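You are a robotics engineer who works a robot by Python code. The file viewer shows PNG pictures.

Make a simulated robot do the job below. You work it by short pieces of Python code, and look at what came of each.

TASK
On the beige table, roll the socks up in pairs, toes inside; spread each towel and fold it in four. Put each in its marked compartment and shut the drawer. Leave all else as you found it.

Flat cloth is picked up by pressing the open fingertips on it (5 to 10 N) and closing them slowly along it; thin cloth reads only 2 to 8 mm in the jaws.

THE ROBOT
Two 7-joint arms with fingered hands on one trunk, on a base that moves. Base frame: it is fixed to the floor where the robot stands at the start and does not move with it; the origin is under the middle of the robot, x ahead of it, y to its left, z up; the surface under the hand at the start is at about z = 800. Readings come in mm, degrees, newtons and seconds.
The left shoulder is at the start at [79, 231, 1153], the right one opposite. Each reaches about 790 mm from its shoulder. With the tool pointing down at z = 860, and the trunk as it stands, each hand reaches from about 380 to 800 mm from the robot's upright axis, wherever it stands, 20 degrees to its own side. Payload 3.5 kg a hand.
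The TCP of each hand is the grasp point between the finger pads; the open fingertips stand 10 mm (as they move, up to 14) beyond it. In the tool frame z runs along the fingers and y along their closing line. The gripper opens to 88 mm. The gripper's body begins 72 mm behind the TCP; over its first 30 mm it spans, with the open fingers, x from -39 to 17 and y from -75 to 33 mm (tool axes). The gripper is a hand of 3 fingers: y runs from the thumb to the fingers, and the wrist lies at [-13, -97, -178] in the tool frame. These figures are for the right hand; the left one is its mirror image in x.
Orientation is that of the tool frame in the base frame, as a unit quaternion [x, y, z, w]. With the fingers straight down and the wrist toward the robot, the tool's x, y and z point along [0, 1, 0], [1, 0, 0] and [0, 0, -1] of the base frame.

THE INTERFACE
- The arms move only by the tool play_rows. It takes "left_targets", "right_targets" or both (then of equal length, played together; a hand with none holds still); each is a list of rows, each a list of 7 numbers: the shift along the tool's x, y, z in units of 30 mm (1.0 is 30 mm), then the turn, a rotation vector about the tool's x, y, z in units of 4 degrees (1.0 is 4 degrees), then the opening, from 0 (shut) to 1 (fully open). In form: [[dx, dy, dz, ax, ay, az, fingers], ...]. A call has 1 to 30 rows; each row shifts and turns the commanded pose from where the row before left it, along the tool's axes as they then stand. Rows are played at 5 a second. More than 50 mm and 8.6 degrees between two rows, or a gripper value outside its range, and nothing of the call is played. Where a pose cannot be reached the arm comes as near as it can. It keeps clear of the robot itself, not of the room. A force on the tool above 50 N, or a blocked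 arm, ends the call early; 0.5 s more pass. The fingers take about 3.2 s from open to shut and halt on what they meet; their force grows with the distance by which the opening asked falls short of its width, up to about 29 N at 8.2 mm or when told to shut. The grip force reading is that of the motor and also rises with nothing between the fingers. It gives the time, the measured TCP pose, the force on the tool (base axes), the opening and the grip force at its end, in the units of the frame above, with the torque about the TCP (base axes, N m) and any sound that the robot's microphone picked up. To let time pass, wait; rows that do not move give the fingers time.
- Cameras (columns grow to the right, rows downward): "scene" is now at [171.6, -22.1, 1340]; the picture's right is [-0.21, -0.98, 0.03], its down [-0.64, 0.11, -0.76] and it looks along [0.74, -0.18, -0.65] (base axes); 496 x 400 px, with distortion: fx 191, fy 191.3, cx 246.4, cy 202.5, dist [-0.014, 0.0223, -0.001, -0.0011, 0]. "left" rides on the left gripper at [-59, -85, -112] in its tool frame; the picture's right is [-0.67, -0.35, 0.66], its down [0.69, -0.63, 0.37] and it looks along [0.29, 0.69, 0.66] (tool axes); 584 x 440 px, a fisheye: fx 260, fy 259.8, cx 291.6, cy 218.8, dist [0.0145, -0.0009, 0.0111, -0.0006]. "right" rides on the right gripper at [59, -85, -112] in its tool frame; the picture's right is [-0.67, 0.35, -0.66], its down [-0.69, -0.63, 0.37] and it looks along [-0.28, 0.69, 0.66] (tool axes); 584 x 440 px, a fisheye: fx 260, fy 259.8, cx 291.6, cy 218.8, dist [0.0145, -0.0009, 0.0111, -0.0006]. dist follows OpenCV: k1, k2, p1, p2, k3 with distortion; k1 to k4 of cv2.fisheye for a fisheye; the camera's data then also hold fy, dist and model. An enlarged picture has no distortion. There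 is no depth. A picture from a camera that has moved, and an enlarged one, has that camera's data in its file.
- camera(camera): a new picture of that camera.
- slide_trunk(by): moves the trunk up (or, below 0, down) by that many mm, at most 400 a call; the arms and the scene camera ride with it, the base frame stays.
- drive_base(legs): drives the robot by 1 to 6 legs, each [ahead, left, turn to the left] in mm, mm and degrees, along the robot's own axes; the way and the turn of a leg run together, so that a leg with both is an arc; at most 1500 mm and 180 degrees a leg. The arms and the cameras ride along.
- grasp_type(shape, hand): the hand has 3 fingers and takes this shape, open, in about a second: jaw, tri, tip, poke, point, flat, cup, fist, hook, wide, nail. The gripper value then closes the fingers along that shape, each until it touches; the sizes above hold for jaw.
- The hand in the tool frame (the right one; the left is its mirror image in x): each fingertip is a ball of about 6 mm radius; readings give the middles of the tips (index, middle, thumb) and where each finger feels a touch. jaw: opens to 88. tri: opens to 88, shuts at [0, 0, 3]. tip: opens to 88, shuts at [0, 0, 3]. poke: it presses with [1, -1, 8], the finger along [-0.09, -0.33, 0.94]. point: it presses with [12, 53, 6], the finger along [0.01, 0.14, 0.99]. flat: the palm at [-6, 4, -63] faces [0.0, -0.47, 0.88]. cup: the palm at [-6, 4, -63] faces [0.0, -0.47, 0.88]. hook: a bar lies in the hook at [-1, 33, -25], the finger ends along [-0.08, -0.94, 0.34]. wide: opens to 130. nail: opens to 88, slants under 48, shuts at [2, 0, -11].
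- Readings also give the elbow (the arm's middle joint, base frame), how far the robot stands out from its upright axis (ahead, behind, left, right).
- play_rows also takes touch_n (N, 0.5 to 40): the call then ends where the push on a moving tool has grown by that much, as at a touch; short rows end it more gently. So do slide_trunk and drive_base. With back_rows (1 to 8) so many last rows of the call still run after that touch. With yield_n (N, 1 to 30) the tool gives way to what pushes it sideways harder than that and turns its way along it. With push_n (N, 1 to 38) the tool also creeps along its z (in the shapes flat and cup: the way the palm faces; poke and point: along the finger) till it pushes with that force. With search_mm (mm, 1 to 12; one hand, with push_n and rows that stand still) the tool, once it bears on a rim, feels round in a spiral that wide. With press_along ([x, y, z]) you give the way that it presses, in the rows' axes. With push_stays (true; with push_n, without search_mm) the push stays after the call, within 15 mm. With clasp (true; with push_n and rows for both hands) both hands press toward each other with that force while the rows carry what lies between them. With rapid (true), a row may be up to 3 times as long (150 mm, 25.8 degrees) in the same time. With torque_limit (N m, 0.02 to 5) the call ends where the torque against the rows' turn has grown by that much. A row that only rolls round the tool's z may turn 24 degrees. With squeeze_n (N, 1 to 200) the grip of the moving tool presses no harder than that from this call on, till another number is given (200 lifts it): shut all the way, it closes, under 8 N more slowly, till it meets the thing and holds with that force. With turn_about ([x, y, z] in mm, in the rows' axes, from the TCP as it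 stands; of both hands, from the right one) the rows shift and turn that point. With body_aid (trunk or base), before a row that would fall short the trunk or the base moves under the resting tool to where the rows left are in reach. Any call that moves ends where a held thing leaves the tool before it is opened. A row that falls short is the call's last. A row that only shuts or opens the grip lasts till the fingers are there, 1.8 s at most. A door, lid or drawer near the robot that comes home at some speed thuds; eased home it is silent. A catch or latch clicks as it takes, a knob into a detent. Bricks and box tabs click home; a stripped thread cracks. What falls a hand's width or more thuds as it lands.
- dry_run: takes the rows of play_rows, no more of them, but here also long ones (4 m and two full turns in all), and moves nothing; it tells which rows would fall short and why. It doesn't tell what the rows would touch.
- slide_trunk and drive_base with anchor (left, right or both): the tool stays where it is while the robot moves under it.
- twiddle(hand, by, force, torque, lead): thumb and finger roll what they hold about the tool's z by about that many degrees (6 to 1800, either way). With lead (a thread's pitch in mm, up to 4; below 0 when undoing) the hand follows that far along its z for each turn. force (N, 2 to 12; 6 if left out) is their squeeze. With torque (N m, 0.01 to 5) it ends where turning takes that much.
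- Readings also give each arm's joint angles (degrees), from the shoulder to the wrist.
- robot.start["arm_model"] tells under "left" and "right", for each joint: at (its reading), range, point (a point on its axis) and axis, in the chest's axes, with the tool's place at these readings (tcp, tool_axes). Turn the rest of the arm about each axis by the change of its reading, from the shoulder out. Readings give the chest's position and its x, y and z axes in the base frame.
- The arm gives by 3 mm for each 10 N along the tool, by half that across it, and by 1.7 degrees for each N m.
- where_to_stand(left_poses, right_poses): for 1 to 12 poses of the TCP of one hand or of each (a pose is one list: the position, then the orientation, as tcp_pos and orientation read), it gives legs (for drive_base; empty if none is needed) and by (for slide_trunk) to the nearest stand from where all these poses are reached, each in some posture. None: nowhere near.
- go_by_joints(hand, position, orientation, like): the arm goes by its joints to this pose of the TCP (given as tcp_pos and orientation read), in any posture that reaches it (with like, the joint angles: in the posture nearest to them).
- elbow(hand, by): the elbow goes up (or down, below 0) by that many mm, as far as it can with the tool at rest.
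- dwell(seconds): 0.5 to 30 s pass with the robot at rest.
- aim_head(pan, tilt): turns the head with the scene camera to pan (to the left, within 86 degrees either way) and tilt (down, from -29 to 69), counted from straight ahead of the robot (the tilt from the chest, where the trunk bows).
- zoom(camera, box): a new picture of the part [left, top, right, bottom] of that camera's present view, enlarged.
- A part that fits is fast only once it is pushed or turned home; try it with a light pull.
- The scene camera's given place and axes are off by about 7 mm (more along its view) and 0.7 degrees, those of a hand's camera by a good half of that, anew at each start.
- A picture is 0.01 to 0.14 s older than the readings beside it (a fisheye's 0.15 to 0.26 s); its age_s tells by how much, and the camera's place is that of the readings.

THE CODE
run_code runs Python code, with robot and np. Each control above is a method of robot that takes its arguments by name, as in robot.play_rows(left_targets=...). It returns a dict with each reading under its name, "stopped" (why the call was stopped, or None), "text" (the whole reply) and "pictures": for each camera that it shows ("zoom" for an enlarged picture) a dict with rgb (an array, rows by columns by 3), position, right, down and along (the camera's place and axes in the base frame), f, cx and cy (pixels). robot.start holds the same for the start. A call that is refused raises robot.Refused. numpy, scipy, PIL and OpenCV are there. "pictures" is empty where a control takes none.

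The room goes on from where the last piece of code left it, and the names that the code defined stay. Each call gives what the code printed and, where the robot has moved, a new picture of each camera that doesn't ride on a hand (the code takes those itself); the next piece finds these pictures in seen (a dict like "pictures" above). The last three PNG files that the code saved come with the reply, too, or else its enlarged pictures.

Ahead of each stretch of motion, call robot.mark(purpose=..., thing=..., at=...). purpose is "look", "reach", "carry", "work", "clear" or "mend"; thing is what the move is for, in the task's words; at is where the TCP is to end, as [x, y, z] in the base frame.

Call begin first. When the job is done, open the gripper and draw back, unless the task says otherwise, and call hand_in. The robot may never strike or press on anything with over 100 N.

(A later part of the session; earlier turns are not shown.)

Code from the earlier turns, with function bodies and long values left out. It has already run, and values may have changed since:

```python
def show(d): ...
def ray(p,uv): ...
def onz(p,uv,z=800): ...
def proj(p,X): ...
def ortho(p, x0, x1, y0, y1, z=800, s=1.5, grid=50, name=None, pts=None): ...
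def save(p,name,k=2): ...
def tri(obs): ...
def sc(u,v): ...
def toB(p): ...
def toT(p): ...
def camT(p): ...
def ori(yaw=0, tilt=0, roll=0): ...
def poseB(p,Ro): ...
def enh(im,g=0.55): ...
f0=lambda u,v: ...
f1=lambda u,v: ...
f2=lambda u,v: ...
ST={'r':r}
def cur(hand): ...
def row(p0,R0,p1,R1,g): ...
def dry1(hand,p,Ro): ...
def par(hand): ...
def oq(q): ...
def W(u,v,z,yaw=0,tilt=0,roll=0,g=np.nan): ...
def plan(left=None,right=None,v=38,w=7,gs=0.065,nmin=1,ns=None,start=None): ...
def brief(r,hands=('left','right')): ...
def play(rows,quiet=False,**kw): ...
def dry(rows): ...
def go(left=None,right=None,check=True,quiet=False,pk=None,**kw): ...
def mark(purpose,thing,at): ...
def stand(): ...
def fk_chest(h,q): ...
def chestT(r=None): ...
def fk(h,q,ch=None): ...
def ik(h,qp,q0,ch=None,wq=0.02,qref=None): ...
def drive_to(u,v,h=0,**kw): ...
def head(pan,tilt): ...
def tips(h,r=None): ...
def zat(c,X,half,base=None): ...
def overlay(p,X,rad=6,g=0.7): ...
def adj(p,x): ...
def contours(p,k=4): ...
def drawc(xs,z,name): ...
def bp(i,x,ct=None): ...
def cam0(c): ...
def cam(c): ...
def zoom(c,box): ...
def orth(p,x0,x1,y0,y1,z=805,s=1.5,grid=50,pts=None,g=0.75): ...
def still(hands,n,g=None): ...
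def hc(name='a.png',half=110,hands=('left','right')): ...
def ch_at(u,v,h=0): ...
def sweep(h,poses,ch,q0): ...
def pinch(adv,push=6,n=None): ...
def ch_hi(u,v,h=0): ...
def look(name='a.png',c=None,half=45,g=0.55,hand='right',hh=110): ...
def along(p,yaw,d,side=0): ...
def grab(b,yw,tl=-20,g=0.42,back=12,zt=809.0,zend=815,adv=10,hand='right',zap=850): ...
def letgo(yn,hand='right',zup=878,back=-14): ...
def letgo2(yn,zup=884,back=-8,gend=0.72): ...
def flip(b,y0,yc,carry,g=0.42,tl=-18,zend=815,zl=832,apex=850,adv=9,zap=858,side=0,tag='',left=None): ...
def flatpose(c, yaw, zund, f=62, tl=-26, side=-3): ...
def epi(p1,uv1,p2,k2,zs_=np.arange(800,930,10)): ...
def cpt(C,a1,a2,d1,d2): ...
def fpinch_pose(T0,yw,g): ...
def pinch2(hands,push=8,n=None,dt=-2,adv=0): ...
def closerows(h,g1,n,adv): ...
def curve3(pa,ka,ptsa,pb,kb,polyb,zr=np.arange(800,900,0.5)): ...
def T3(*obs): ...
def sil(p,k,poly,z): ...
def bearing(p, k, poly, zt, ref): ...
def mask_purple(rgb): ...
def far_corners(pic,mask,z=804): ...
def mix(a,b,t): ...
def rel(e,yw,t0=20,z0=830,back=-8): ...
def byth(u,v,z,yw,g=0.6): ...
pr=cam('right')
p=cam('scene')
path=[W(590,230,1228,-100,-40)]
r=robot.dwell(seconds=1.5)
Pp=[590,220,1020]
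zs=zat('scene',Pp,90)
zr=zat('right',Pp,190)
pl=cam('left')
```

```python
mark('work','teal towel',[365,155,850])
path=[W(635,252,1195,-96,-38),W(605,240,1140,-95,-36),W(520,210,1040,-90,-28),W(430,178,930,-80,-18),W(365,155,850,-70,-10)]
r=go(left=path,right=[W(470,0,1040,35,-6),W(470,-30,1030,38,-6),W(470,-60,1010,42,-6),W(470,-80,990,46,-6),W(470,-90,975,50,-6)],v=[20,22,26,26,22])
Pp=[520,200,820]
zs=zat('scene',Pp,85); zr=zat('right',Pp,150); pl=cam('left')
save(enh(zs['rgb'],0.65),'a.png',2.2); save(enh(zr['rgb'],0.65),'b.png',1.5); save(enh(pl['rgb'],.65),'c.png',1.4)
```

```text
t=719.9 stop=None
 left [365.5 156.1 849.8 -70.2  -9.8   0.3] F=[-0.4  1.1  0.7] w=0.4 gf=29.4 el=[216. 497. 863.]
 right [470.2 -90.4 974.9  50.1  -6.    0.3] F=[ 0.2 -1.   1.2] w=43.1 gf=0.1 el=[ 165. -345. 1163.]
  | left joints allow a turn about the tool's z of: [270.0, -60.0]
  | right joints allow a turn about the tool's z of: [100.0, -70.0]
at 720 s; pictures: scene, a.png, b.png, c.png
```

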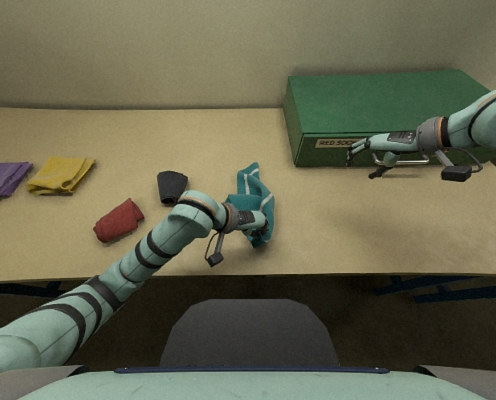

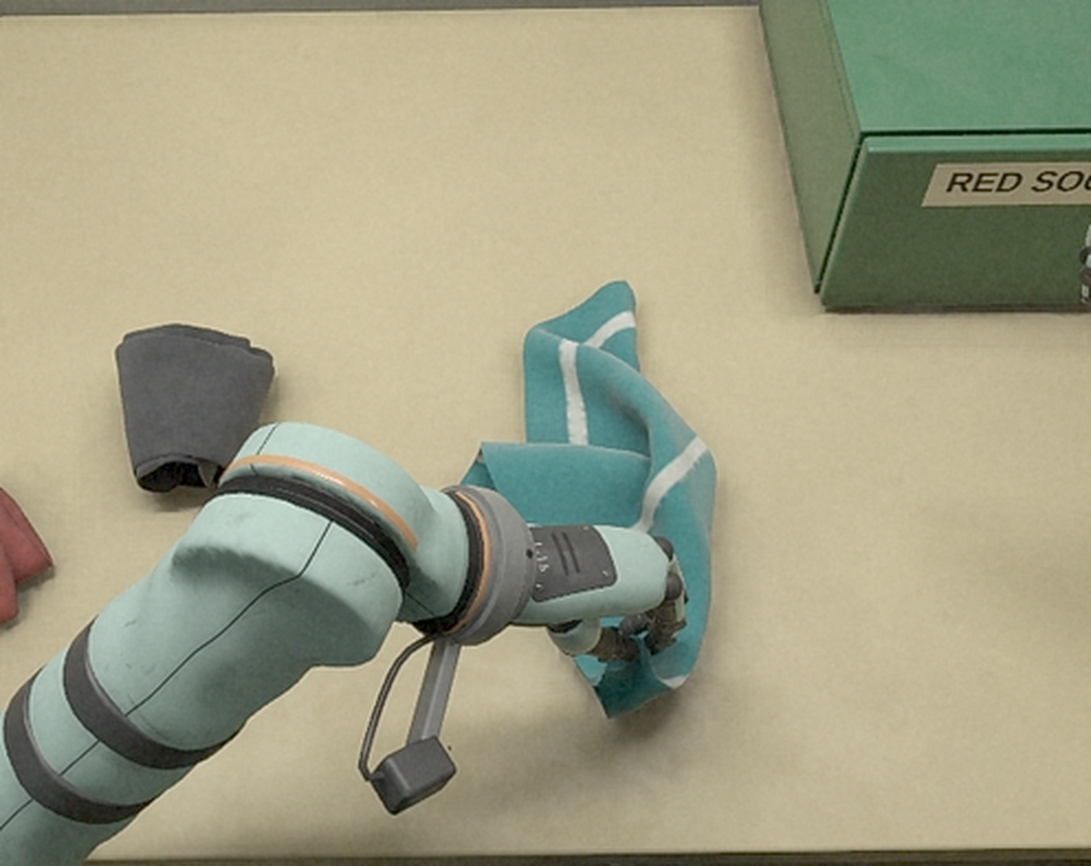

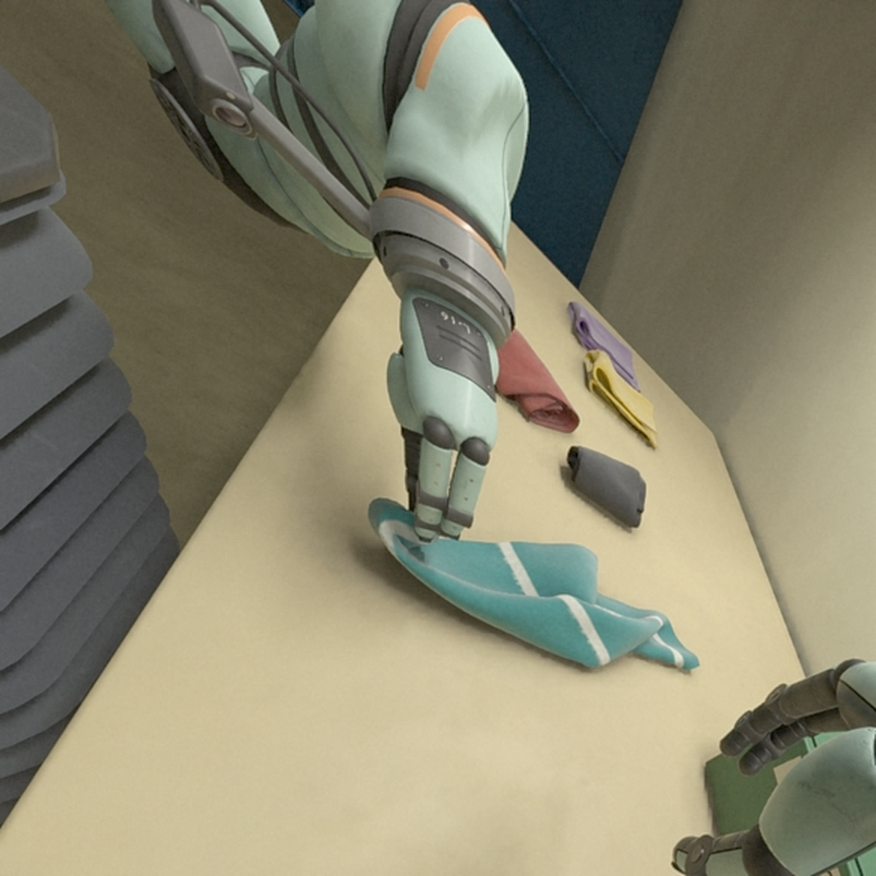

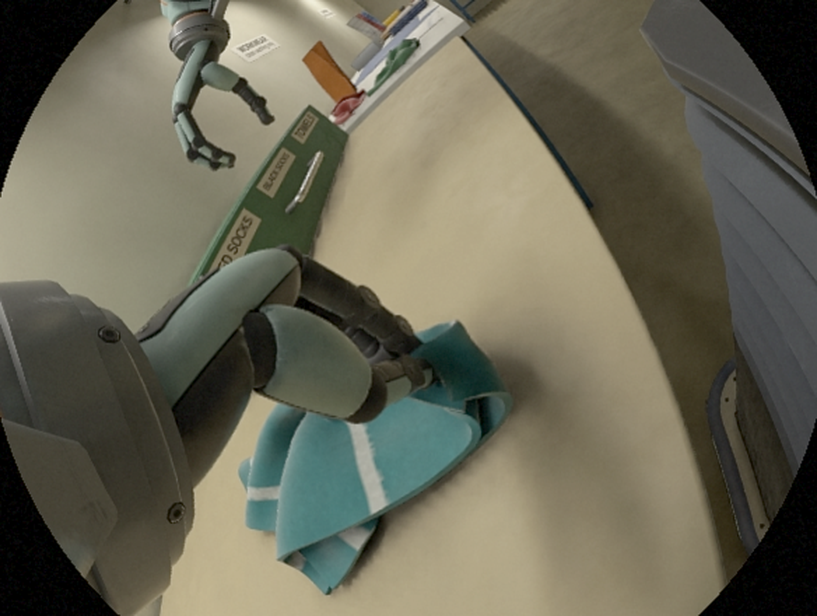

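```python
zl=zoom('left',[150,230,370,440]); save(enh(zl['rgb'],.65),'b.png',1.6); print(zl['rgb'].shape)
zs=zat('scene',[470,220,820],45); save(enh(zs['rgb'],.65),'a.png',2.2)
zr=zat('right',[480,210,820],75); save(enh(zr['rgb'],.65),'c.png',1.5)
```

```text
(584, 584, 3)
at 720 s; pictures: b.png, a.png, c.png
```

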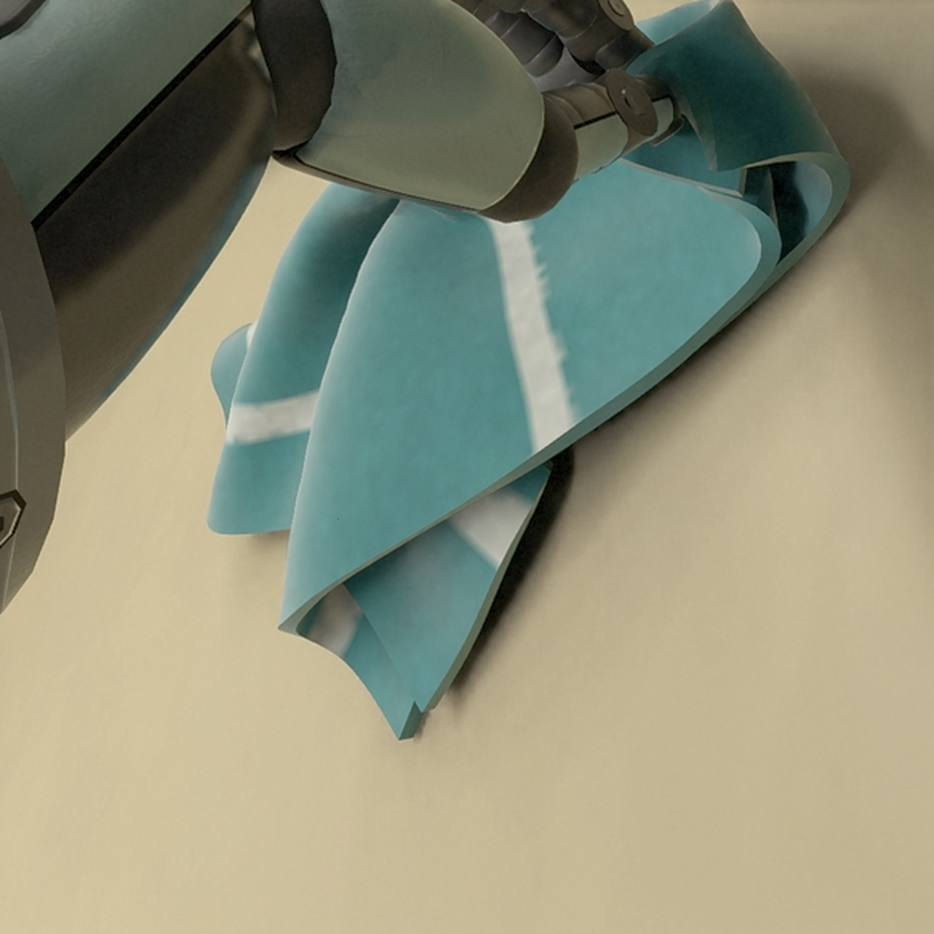

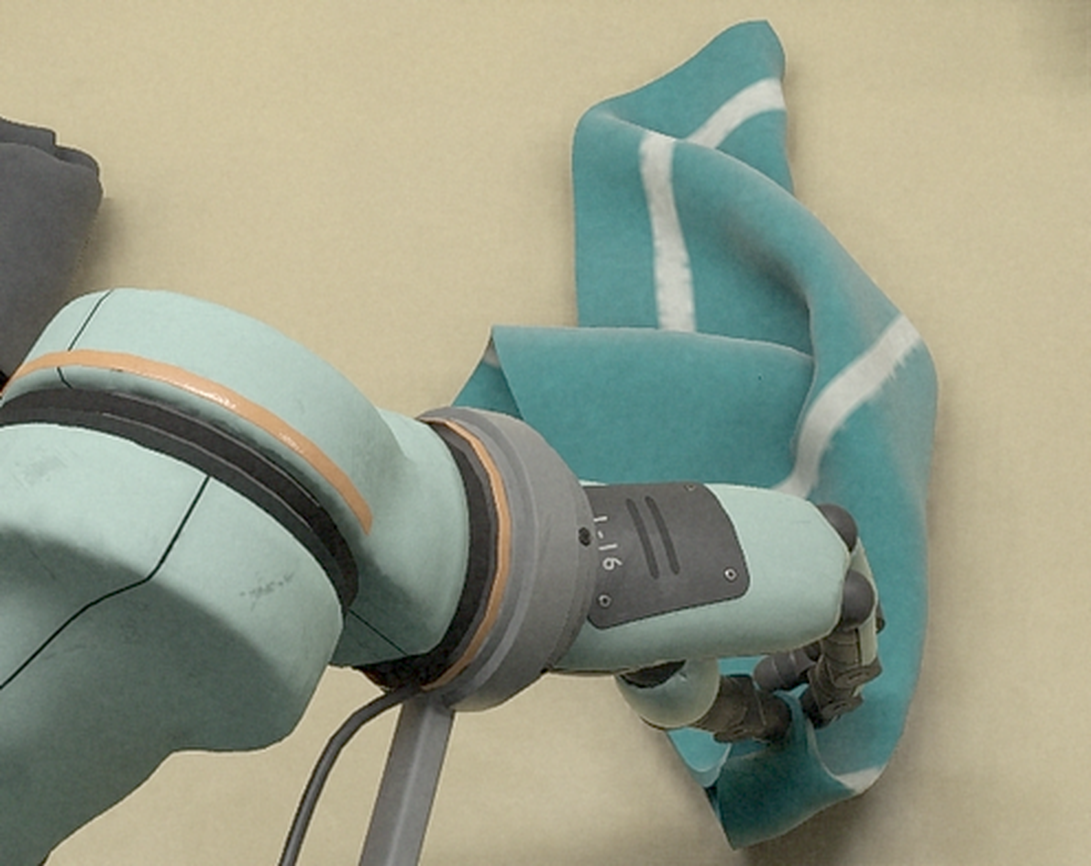

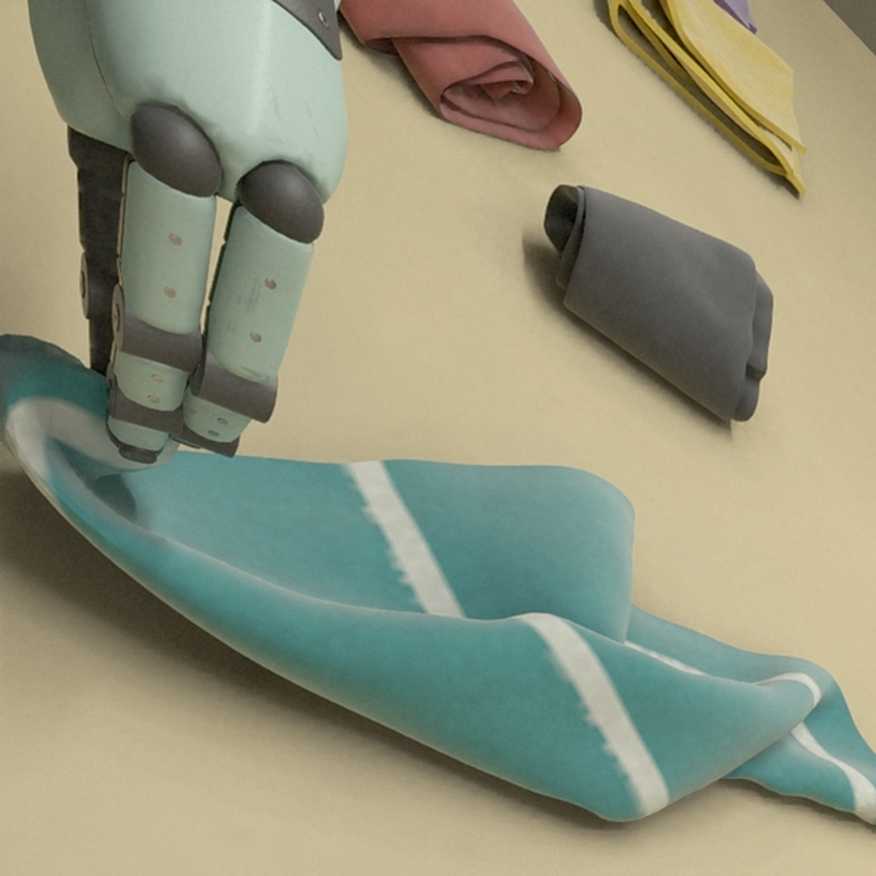

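```python
g1=onz(zl,(425/1.6,710/1.6),810)[0]; print(g1, onz(zl,(402/1.6,738/1.6),804), onz(zl,(550/1.6,468/1.6),815)); T3((zl,1.6,(281,627)),(zs,2.2,(493,327)))
mark('clear','teal towel',[465,320,885])
p0=par('left')
r=go(left=[W(p0[0],p0[1]+4,848,-70,-10,g=0.45),W(p0[0]+8,p0[1]+20,885,-70,-8,g=0.6)],v=12,gs=0.1)
look('c.png',half=36,hand='left',hh=130,g=0.65)
```

```text
[471.4 253.2 810. ] [[488.1 259.2 804. ]] [[426.7 210.7 815. ]]
[505.2 239.3 832.6] [0. 0.]
t=722.0 stop=None
 left [373.1 176.  884.5 -70.1  -8.3  -0.3] F=[-1.8 -0.6 -0.3] w=50.6 gf=0.1 el=[246. 510. 883.]
  | left joints allow a turn about the tool's z of: [280.0, -70.0]
at 722 s; pictures: scene, c.png
```

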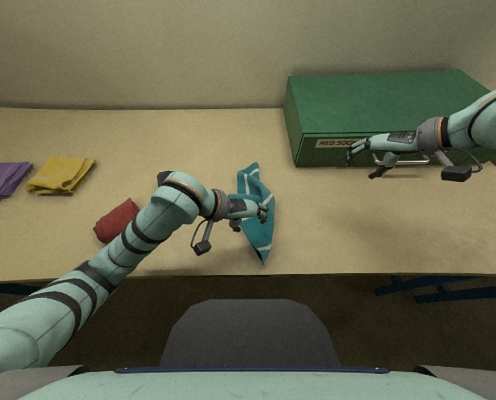

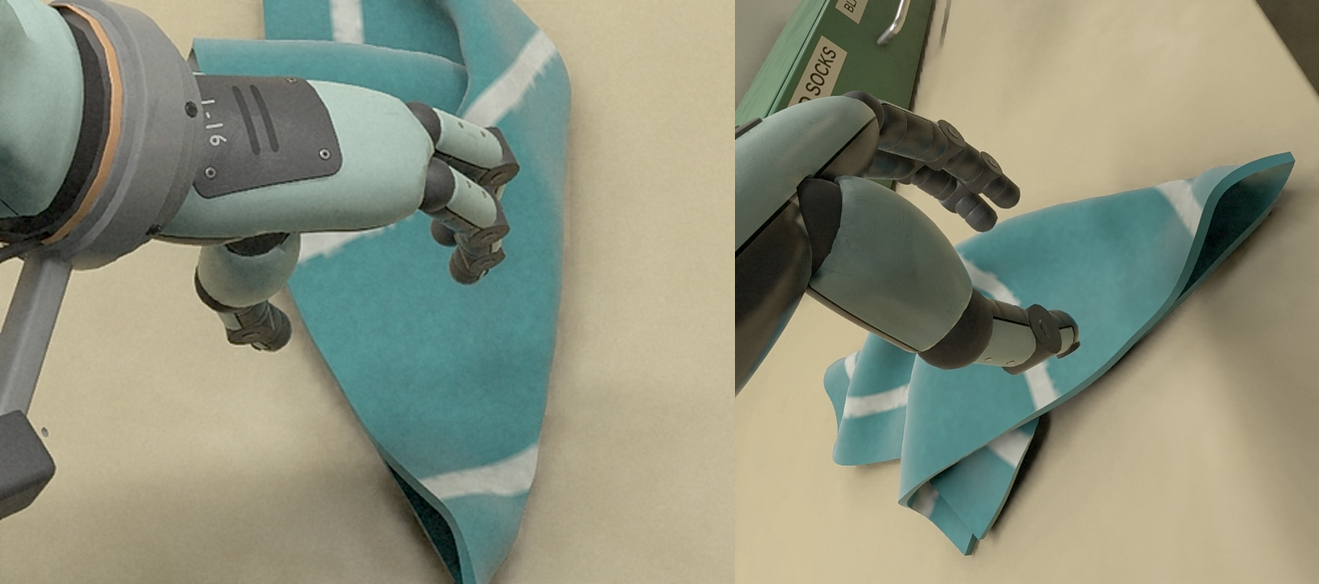

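```python
mark('reach','teal towel',[470,240,812])
r=go(left=[W(420,255,885,-62,-10,g=0.5),W(440,290,860,-55,-12,g=0.45)],v=26)
zl=zat('left',[475,240,812],80); zs=zat('scene',[470,230,815],30); zr=zat('right',[470,230,820],45)
save(enh(zs['rgb'],.65),'a.png',2); save(enh(zl['rgb'],.65),'b.png',1.6); save(enh(zr['rgb'],.65),'c.png',1.2)
```

```text
t=724.3 stop=None
 left [440.  290.4 861.4 -54.9 -11.6   0. ] F=[-1.5  0.6  1.2] w=39.6 gf=0.1 el=[182. 570. 879.]
  | left joints allow a turn about the tool's z of: [260.0, -80.0]
at 724 s; pictures: scene, a.png, b.png, c.png
```

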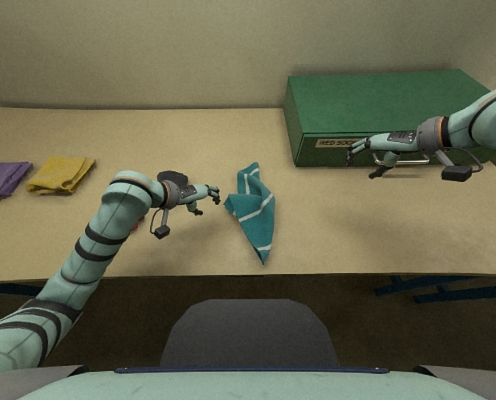

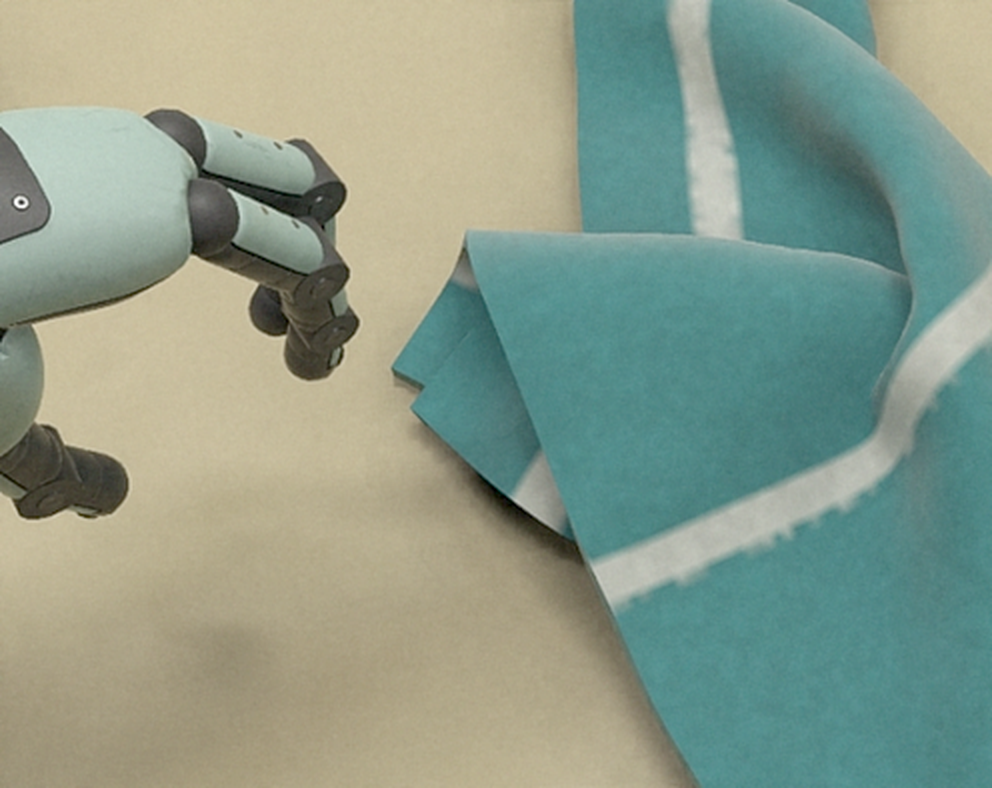

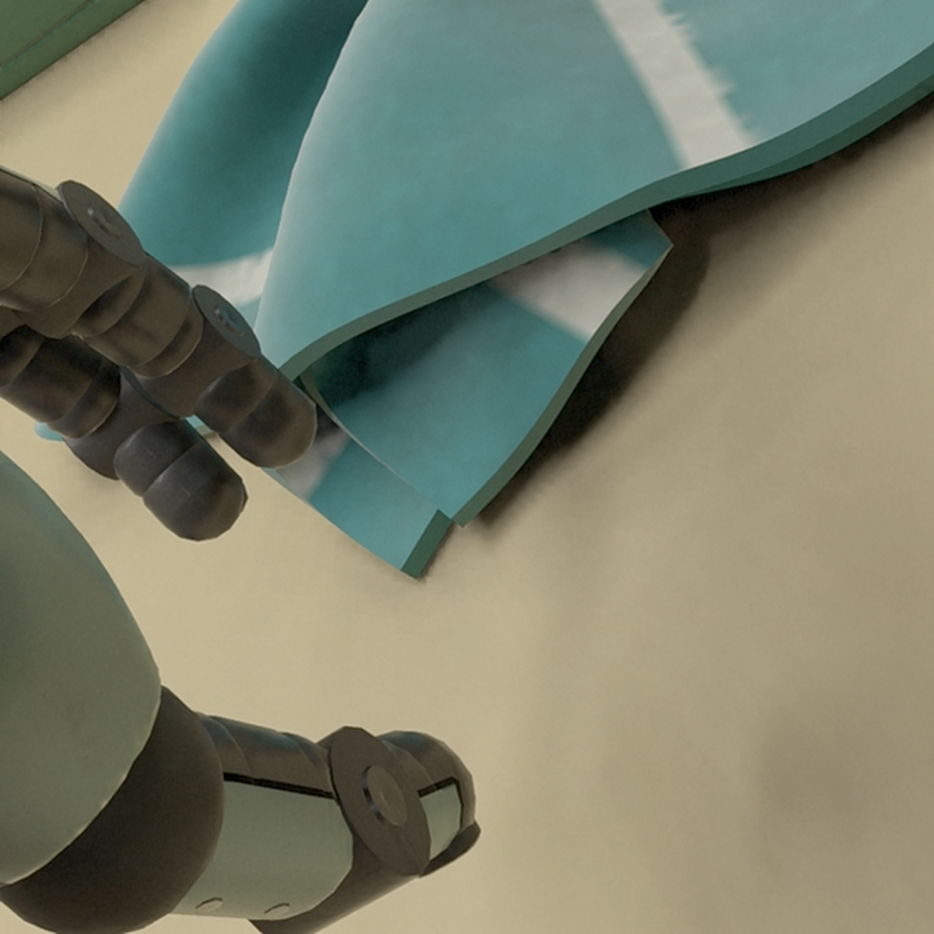

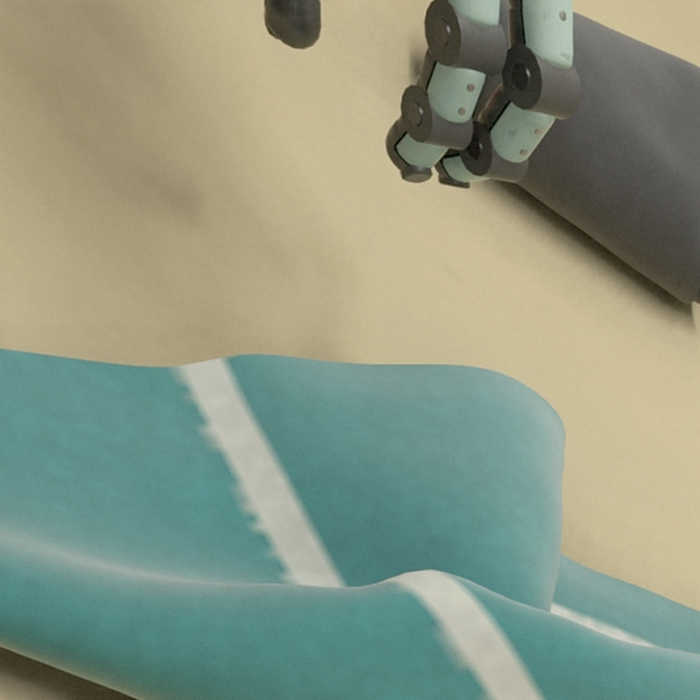

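```python
g1=T3((zs,2,(412,407)),(zl,1.6,(456,518)))
g4=T3((zs,2,(393,369)),(zl,1.6,(404,571)))
T3((zs,2,(423,386)),(zl,1.6,(439,510)))
T3((zs,2,(512,497)),(zl,1.6,(590,338)))
curve3(zs,2,[(440,433),(470,460),(495,482),(545,525)],zl,1.6,[(456,518),(510,460),(550,400),(590,338),(668,245)],np.arange(800,850,.5))
curve3(zs,2,[(490,300),(520,385),(550,470)],zl,1.6,[(285,370),(350,325),(480,270),(640,190),(760,147)],np.arange(800,860,.5))
```

```text
[471.5 252.5 810.1] [0.3 0.3]
[485.1 258.2 806.1] [0.1 0.1]
[477.1 250.  809.5] [0.9 0.9]
[444.3 227.9 814.9] [0.1 0.1]
(440, 433) [464.9 245.8 809.5] 1.1
(470, 460) [456.7 238.3 811. ] 0.6
(495, 482) [449.6 232.1 813. ] 0.4
(545, 525) [437.3 220.3 814.5] 1.0
(490, 300) [483.6 232.5 837.5] 1.0
(520, 385) [462.5 225.3 834.5] 1.7
(550, 470) [442.9 218.4 830. ] 0.4
at 724 s; pictures: none, as the robot has not moved
```

```python
mark('reach','teal towel',[497,213,833])
E=np.array([489,234.3])
r=grab(E,-70,tl=-20,g=0.45,back=13,zt=824,zend=832,adv=12,hand='left',zap=858); print(tips('left'))
look('a.png',half=30,hand='left',hh=100,g=0.65)
```

```text
t=729.1 stop=None
 left [496.8 213.2 832.  -69.6 -19.9   0.1] F=[-1.5  3.2  1.5] w=0.0 gf=28.7 el=[227. 509. 871.]
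  | left_mean force: [-1.14, 3.4, 1.39]
  | right_mean force: [0.19, -1.19, 0.15]
  | left joints allow a turn about the tool's z of: [230.0, -70.0]
[[493.  206.4 830.3]
 [504.9 217.2 830.3]
 [493.7 220.  825.9]]
at 729 s; pictures: scene, a.png
```

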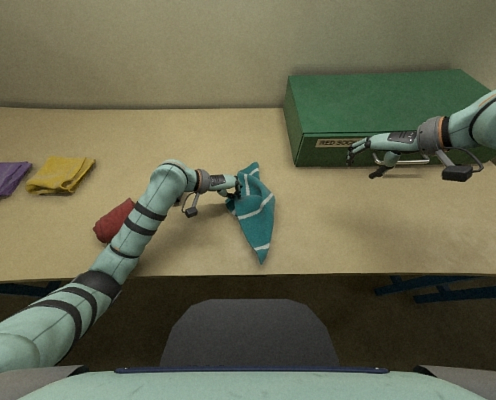

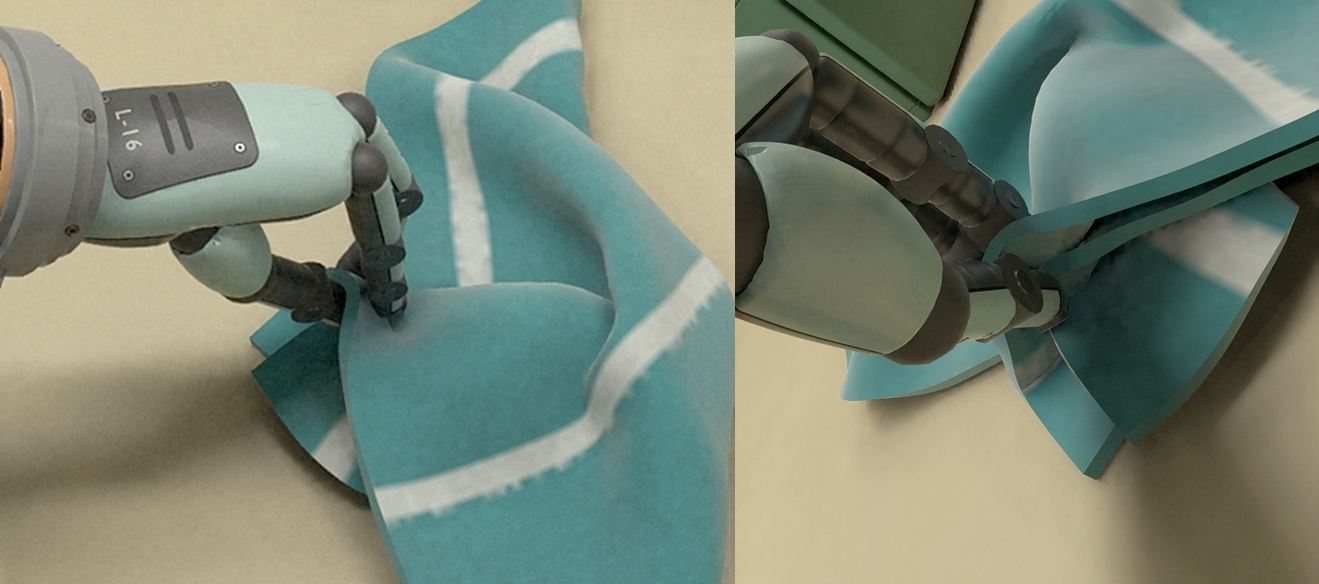

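```python
mark('work','teal towel',[510,250,950])
r=go(left=[W(500,225,880,-66,-20),W(510,250,950,-55,-22)],v=20)
zl=zat('left',[480,210,870],170); zs=zat('scene',[480,200,860],65); zr=zat('right',[470,200,860],110)
save(enh(zs['rgb'],.65),'a.png',2); save(enh(zl['rgb'],.65),'b.png',1.4); save(enh(zr['rgb'],.65),'c.png',1.4)
```

```text
t=730.9 stop=None
 left [509.3 249.8 950.  -55.5 -22.1   0.1] F=[0.6 0.3 1. ] w=0.0 gf=28.4 el=[259. 540. 905.]
  | left joints allow a turn about the tool's z of: [260.0, -90.0]
at 732 s; pictures: scene, a.png, b.png, c.png
```

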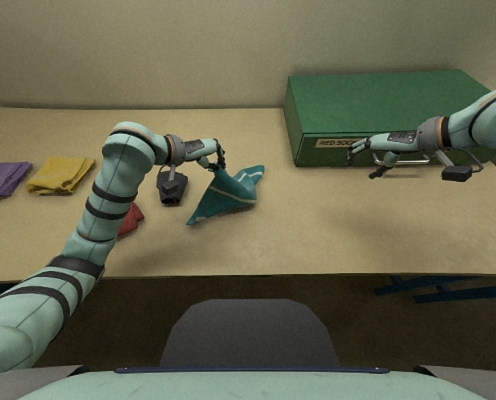

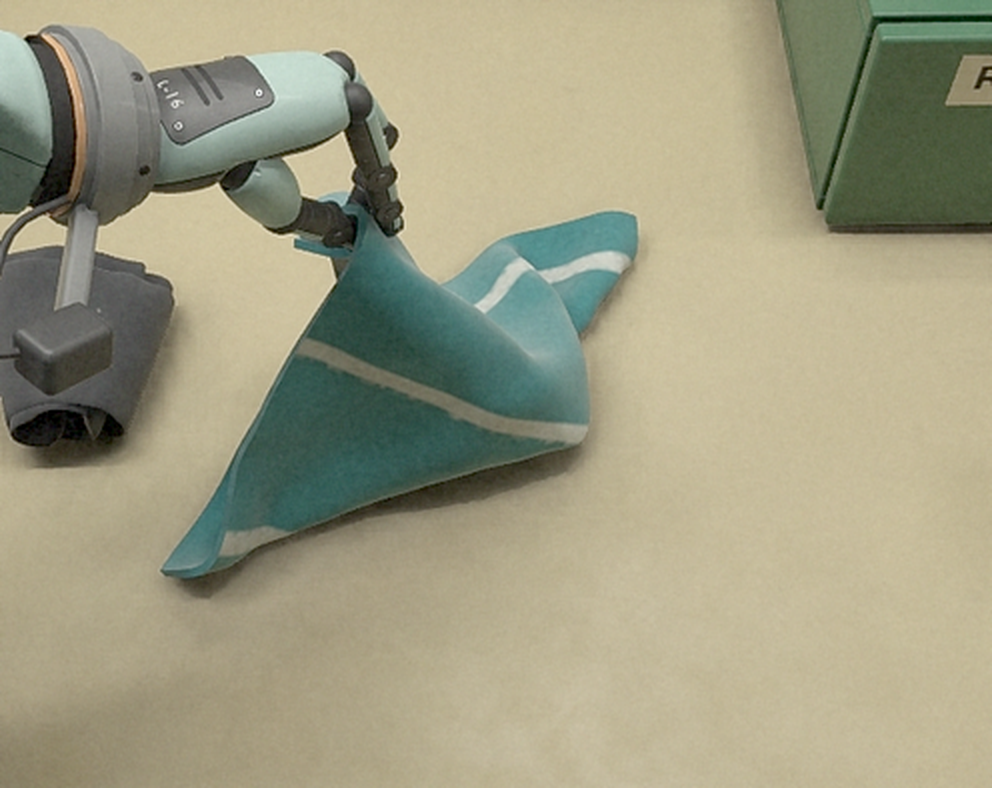

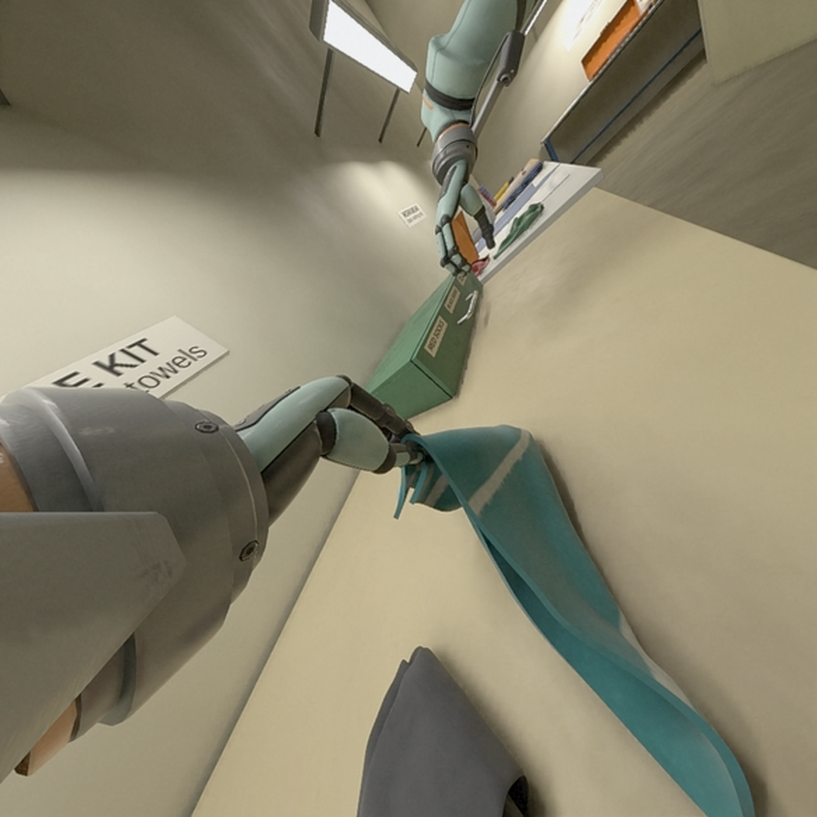

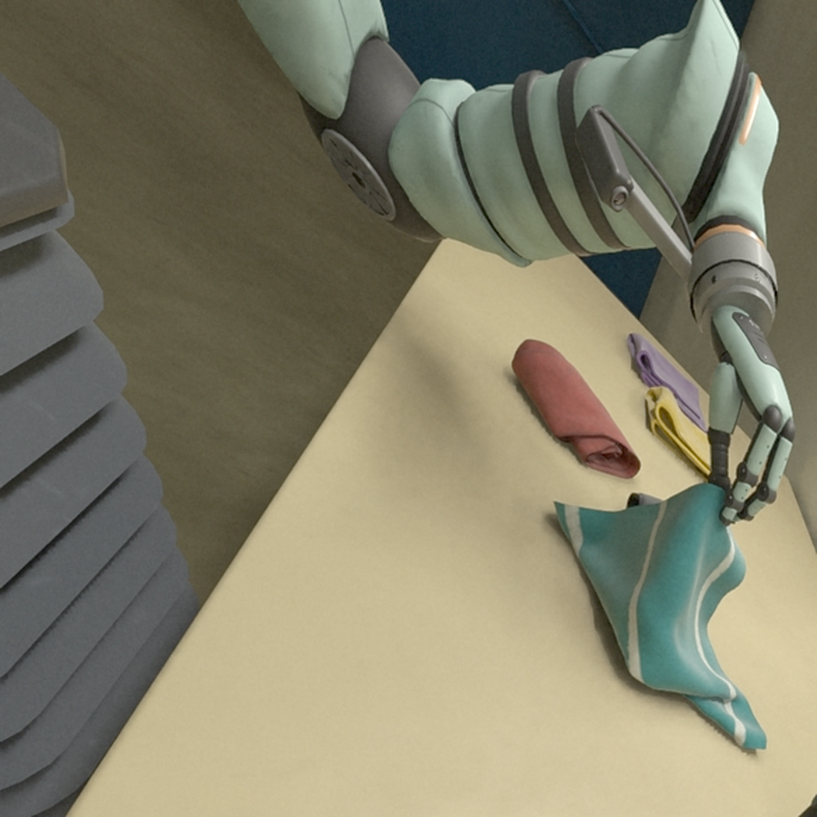

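```python
zl=zat('left',[520,255,940],70); zs=zat('scene',[520,255,940],22); zr=zat('right',[515,250,930],40)
save(enh(zs['rgb'],.6),'a.png',1.8); save(enh(zl['rgb'],.6),'b.png',1.5); save(enh(zr['rgb'],.6),'c.png',1.3)
```

```text
at 732 s; pictures: a.png, b.png, c.png
```

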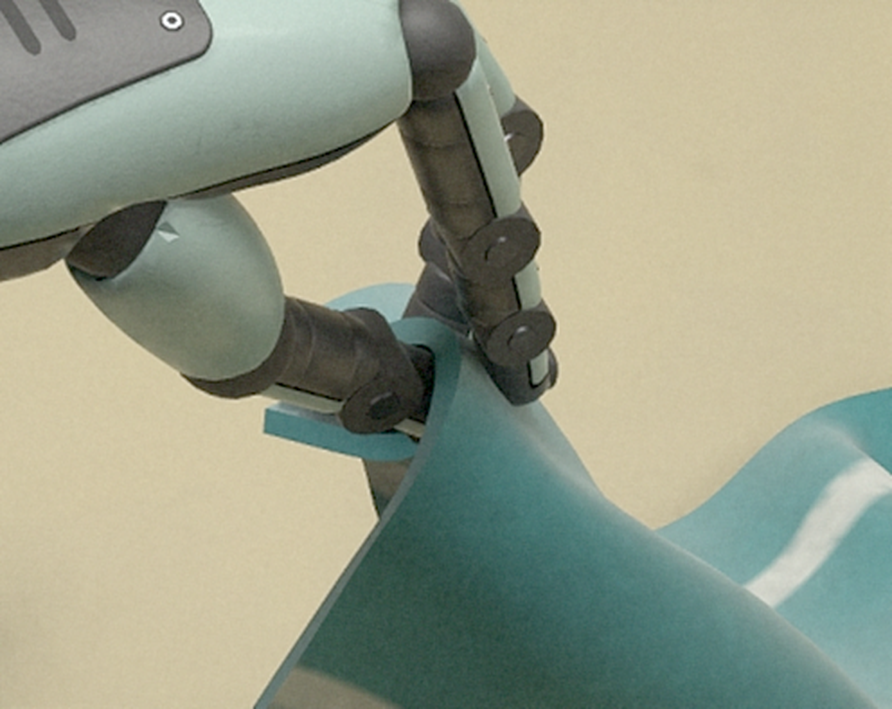

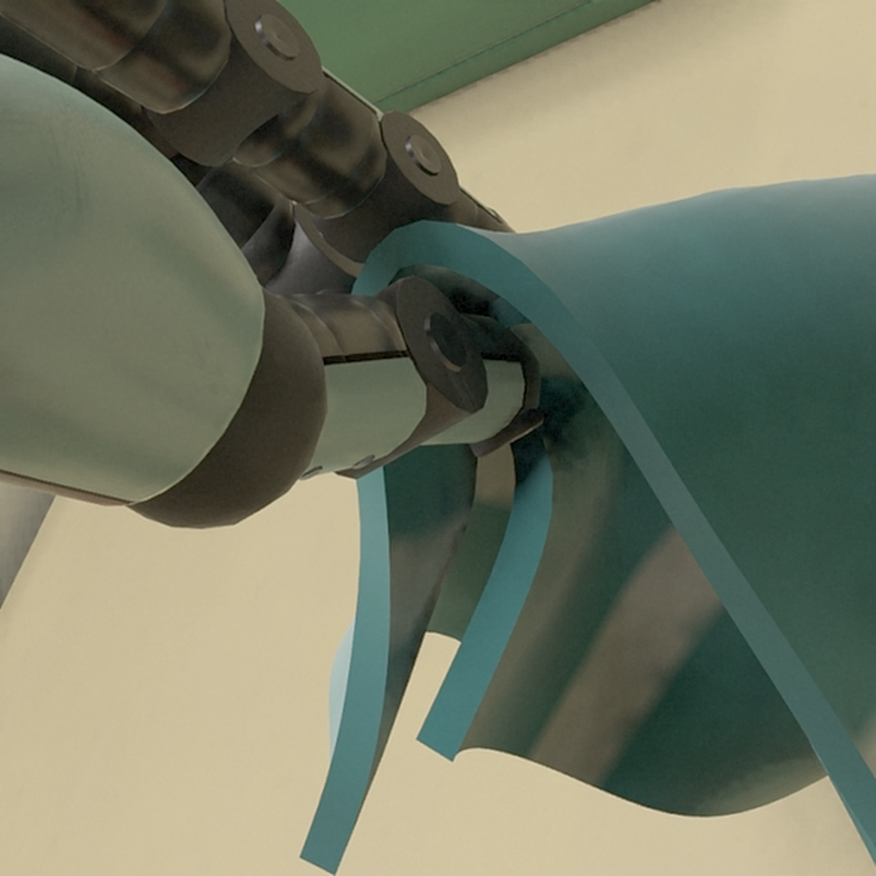

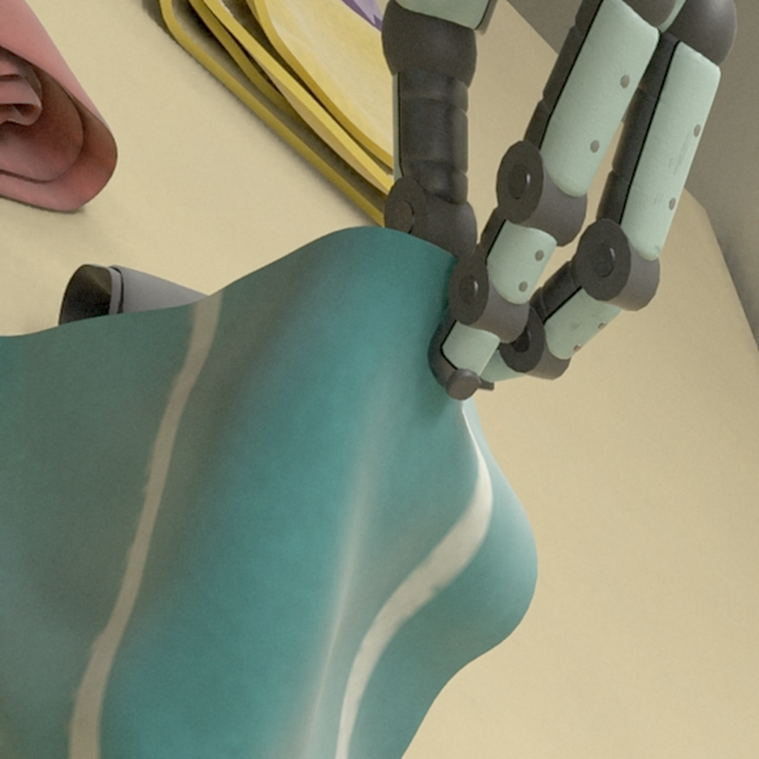

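```python
mark('mend','teal towel',[520,245,935])
r=robot.elbow(hand='left',by=110); ST['r']=r; brief(r,('left',))
r=go(left=[W(520,243,935,-55,-48)],w=6)
r=go(left=[W(520,243,935,-55,-48,g=0.17),W(520,243,935,-55,-48,g=0.17)],gs=0.06,ns=[0,2])
zl=zat('left',[520,245,925],90); zs=zat('scene',[500,230,880],55)
save(enh(zs['rgb'],.6),'a.png',1.8); save(enh(zl['rgb'],.6),'b.png',1.5)
```

```text
t=733.2 stop=None
 left [510.6 250.1 950.2 -55.4 -22.1   0.1] F=[-0.3  2.   1.5] w=0.0 gf=28.6 el=[ 285.  626. 1015.]
t=734.6 stop=None
 left [519.8 243.2 934.7 -55.3 -48.1   0.1] F=[-1.9  2.   2. ] w=0.0 gf=28.6 el=[228. 629. 954.]
  | left joints allow a turn about the tool's z of: [0.0, -60.0]
t=736.1 stop=None
 left [519.6 242.5 935.  -55.  -48.2  -0.2] F=[-2.8  2.2  0.8] w=16.1 gf=0.1 el=[226. 627. 950.]
  | left_mean force: [-2.49, 2.62, 0.79]
  | right_mean force: [0.25, -1.37, 0.13]
  | left joints allow a turn about the tool's z of: [0.0, -60.0]
at 737 s; pictures: scene, a.png, b.png
```

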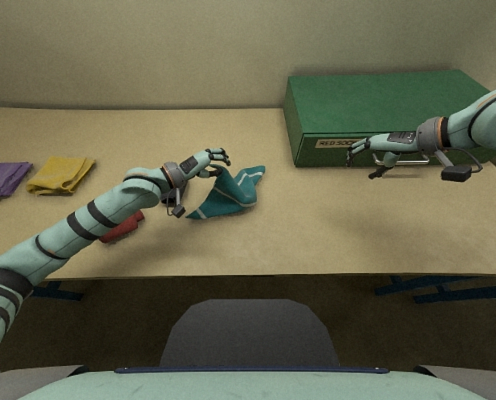

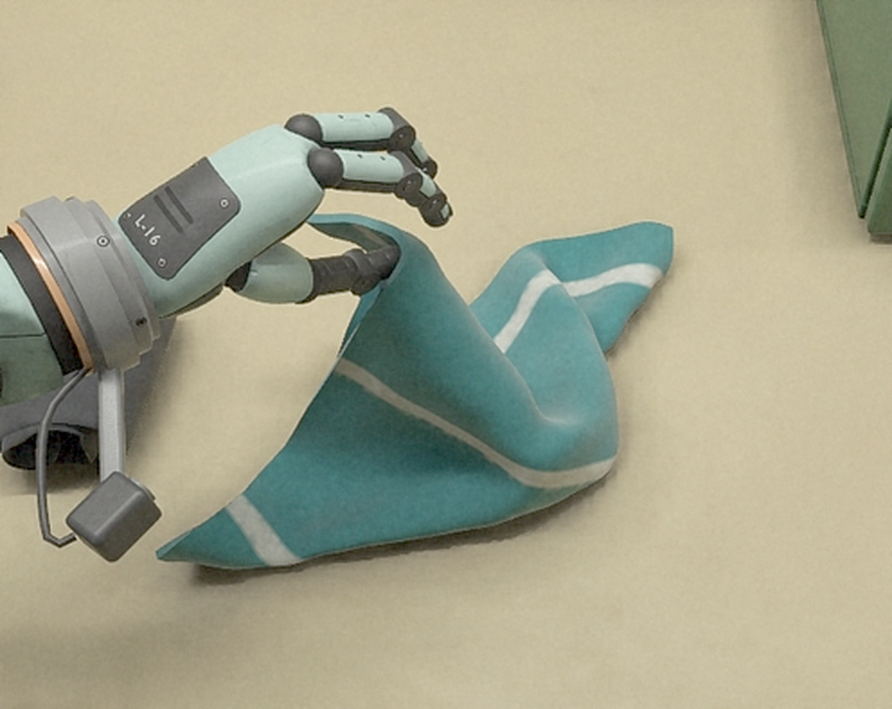

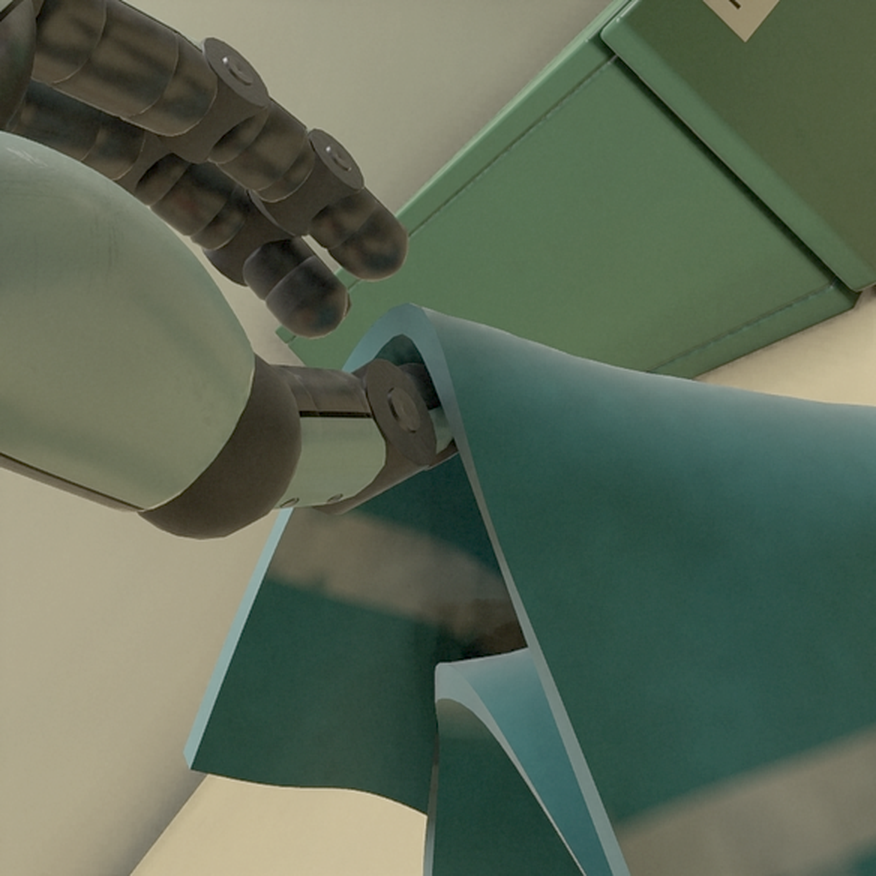

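```python
r=play({'left':closerows('left',0.0,4,-6)+[[0,0,0,0,0,0,0.]]*2})
if r['left_grasp_force']>20:
    mark('work','teal towel',[600,260,1180])
    r=go(left=[W(540,240,1020,-45,-44),W(600,260,1180,-22,-42)],v=26)
    r=robot.dwell(seconds=1.0); ST['r']=r
Pp=[600,230,1000]
zs=zat('scene',Pp,90); zr=zat('right',Pp,130); pl=cam('left')
save(enh(zs['rgb'],0.65),'a.png',2.2); save(enh(zr['rgb'],0.65),'b.png',1.5); save(enh(pl['rgb'],.65),'c.png',1.4)
```

```text
t=738.3 stop=None
 left [517.4 245.7 930.4 -55.  -48.2  -0.2] F=[-1.1  1.3  3.3] w=0.0 gf=22.5 el=[223. 630. 952.]
  | left_mean force: [-0.92, 1.37, 3.32]
  | right_mean force: [0.27, -1.4, 0.1]
  | left joints allow a turn about the tool's z of: [0.0, -60.0]
t=741.8 stop=None
 left [ 600.1  260.1 1180.   -21.6  -41.9    0.3] F=[-2.3  0.5  1.7] w=0.0 gf=28.8 el=[ 363.  528. 1038.]
  | left joints allow a turn about the tool's z of: [280.0, -90.0]
at 744 s; pictures: scene, a.png, b.png, c.png
```

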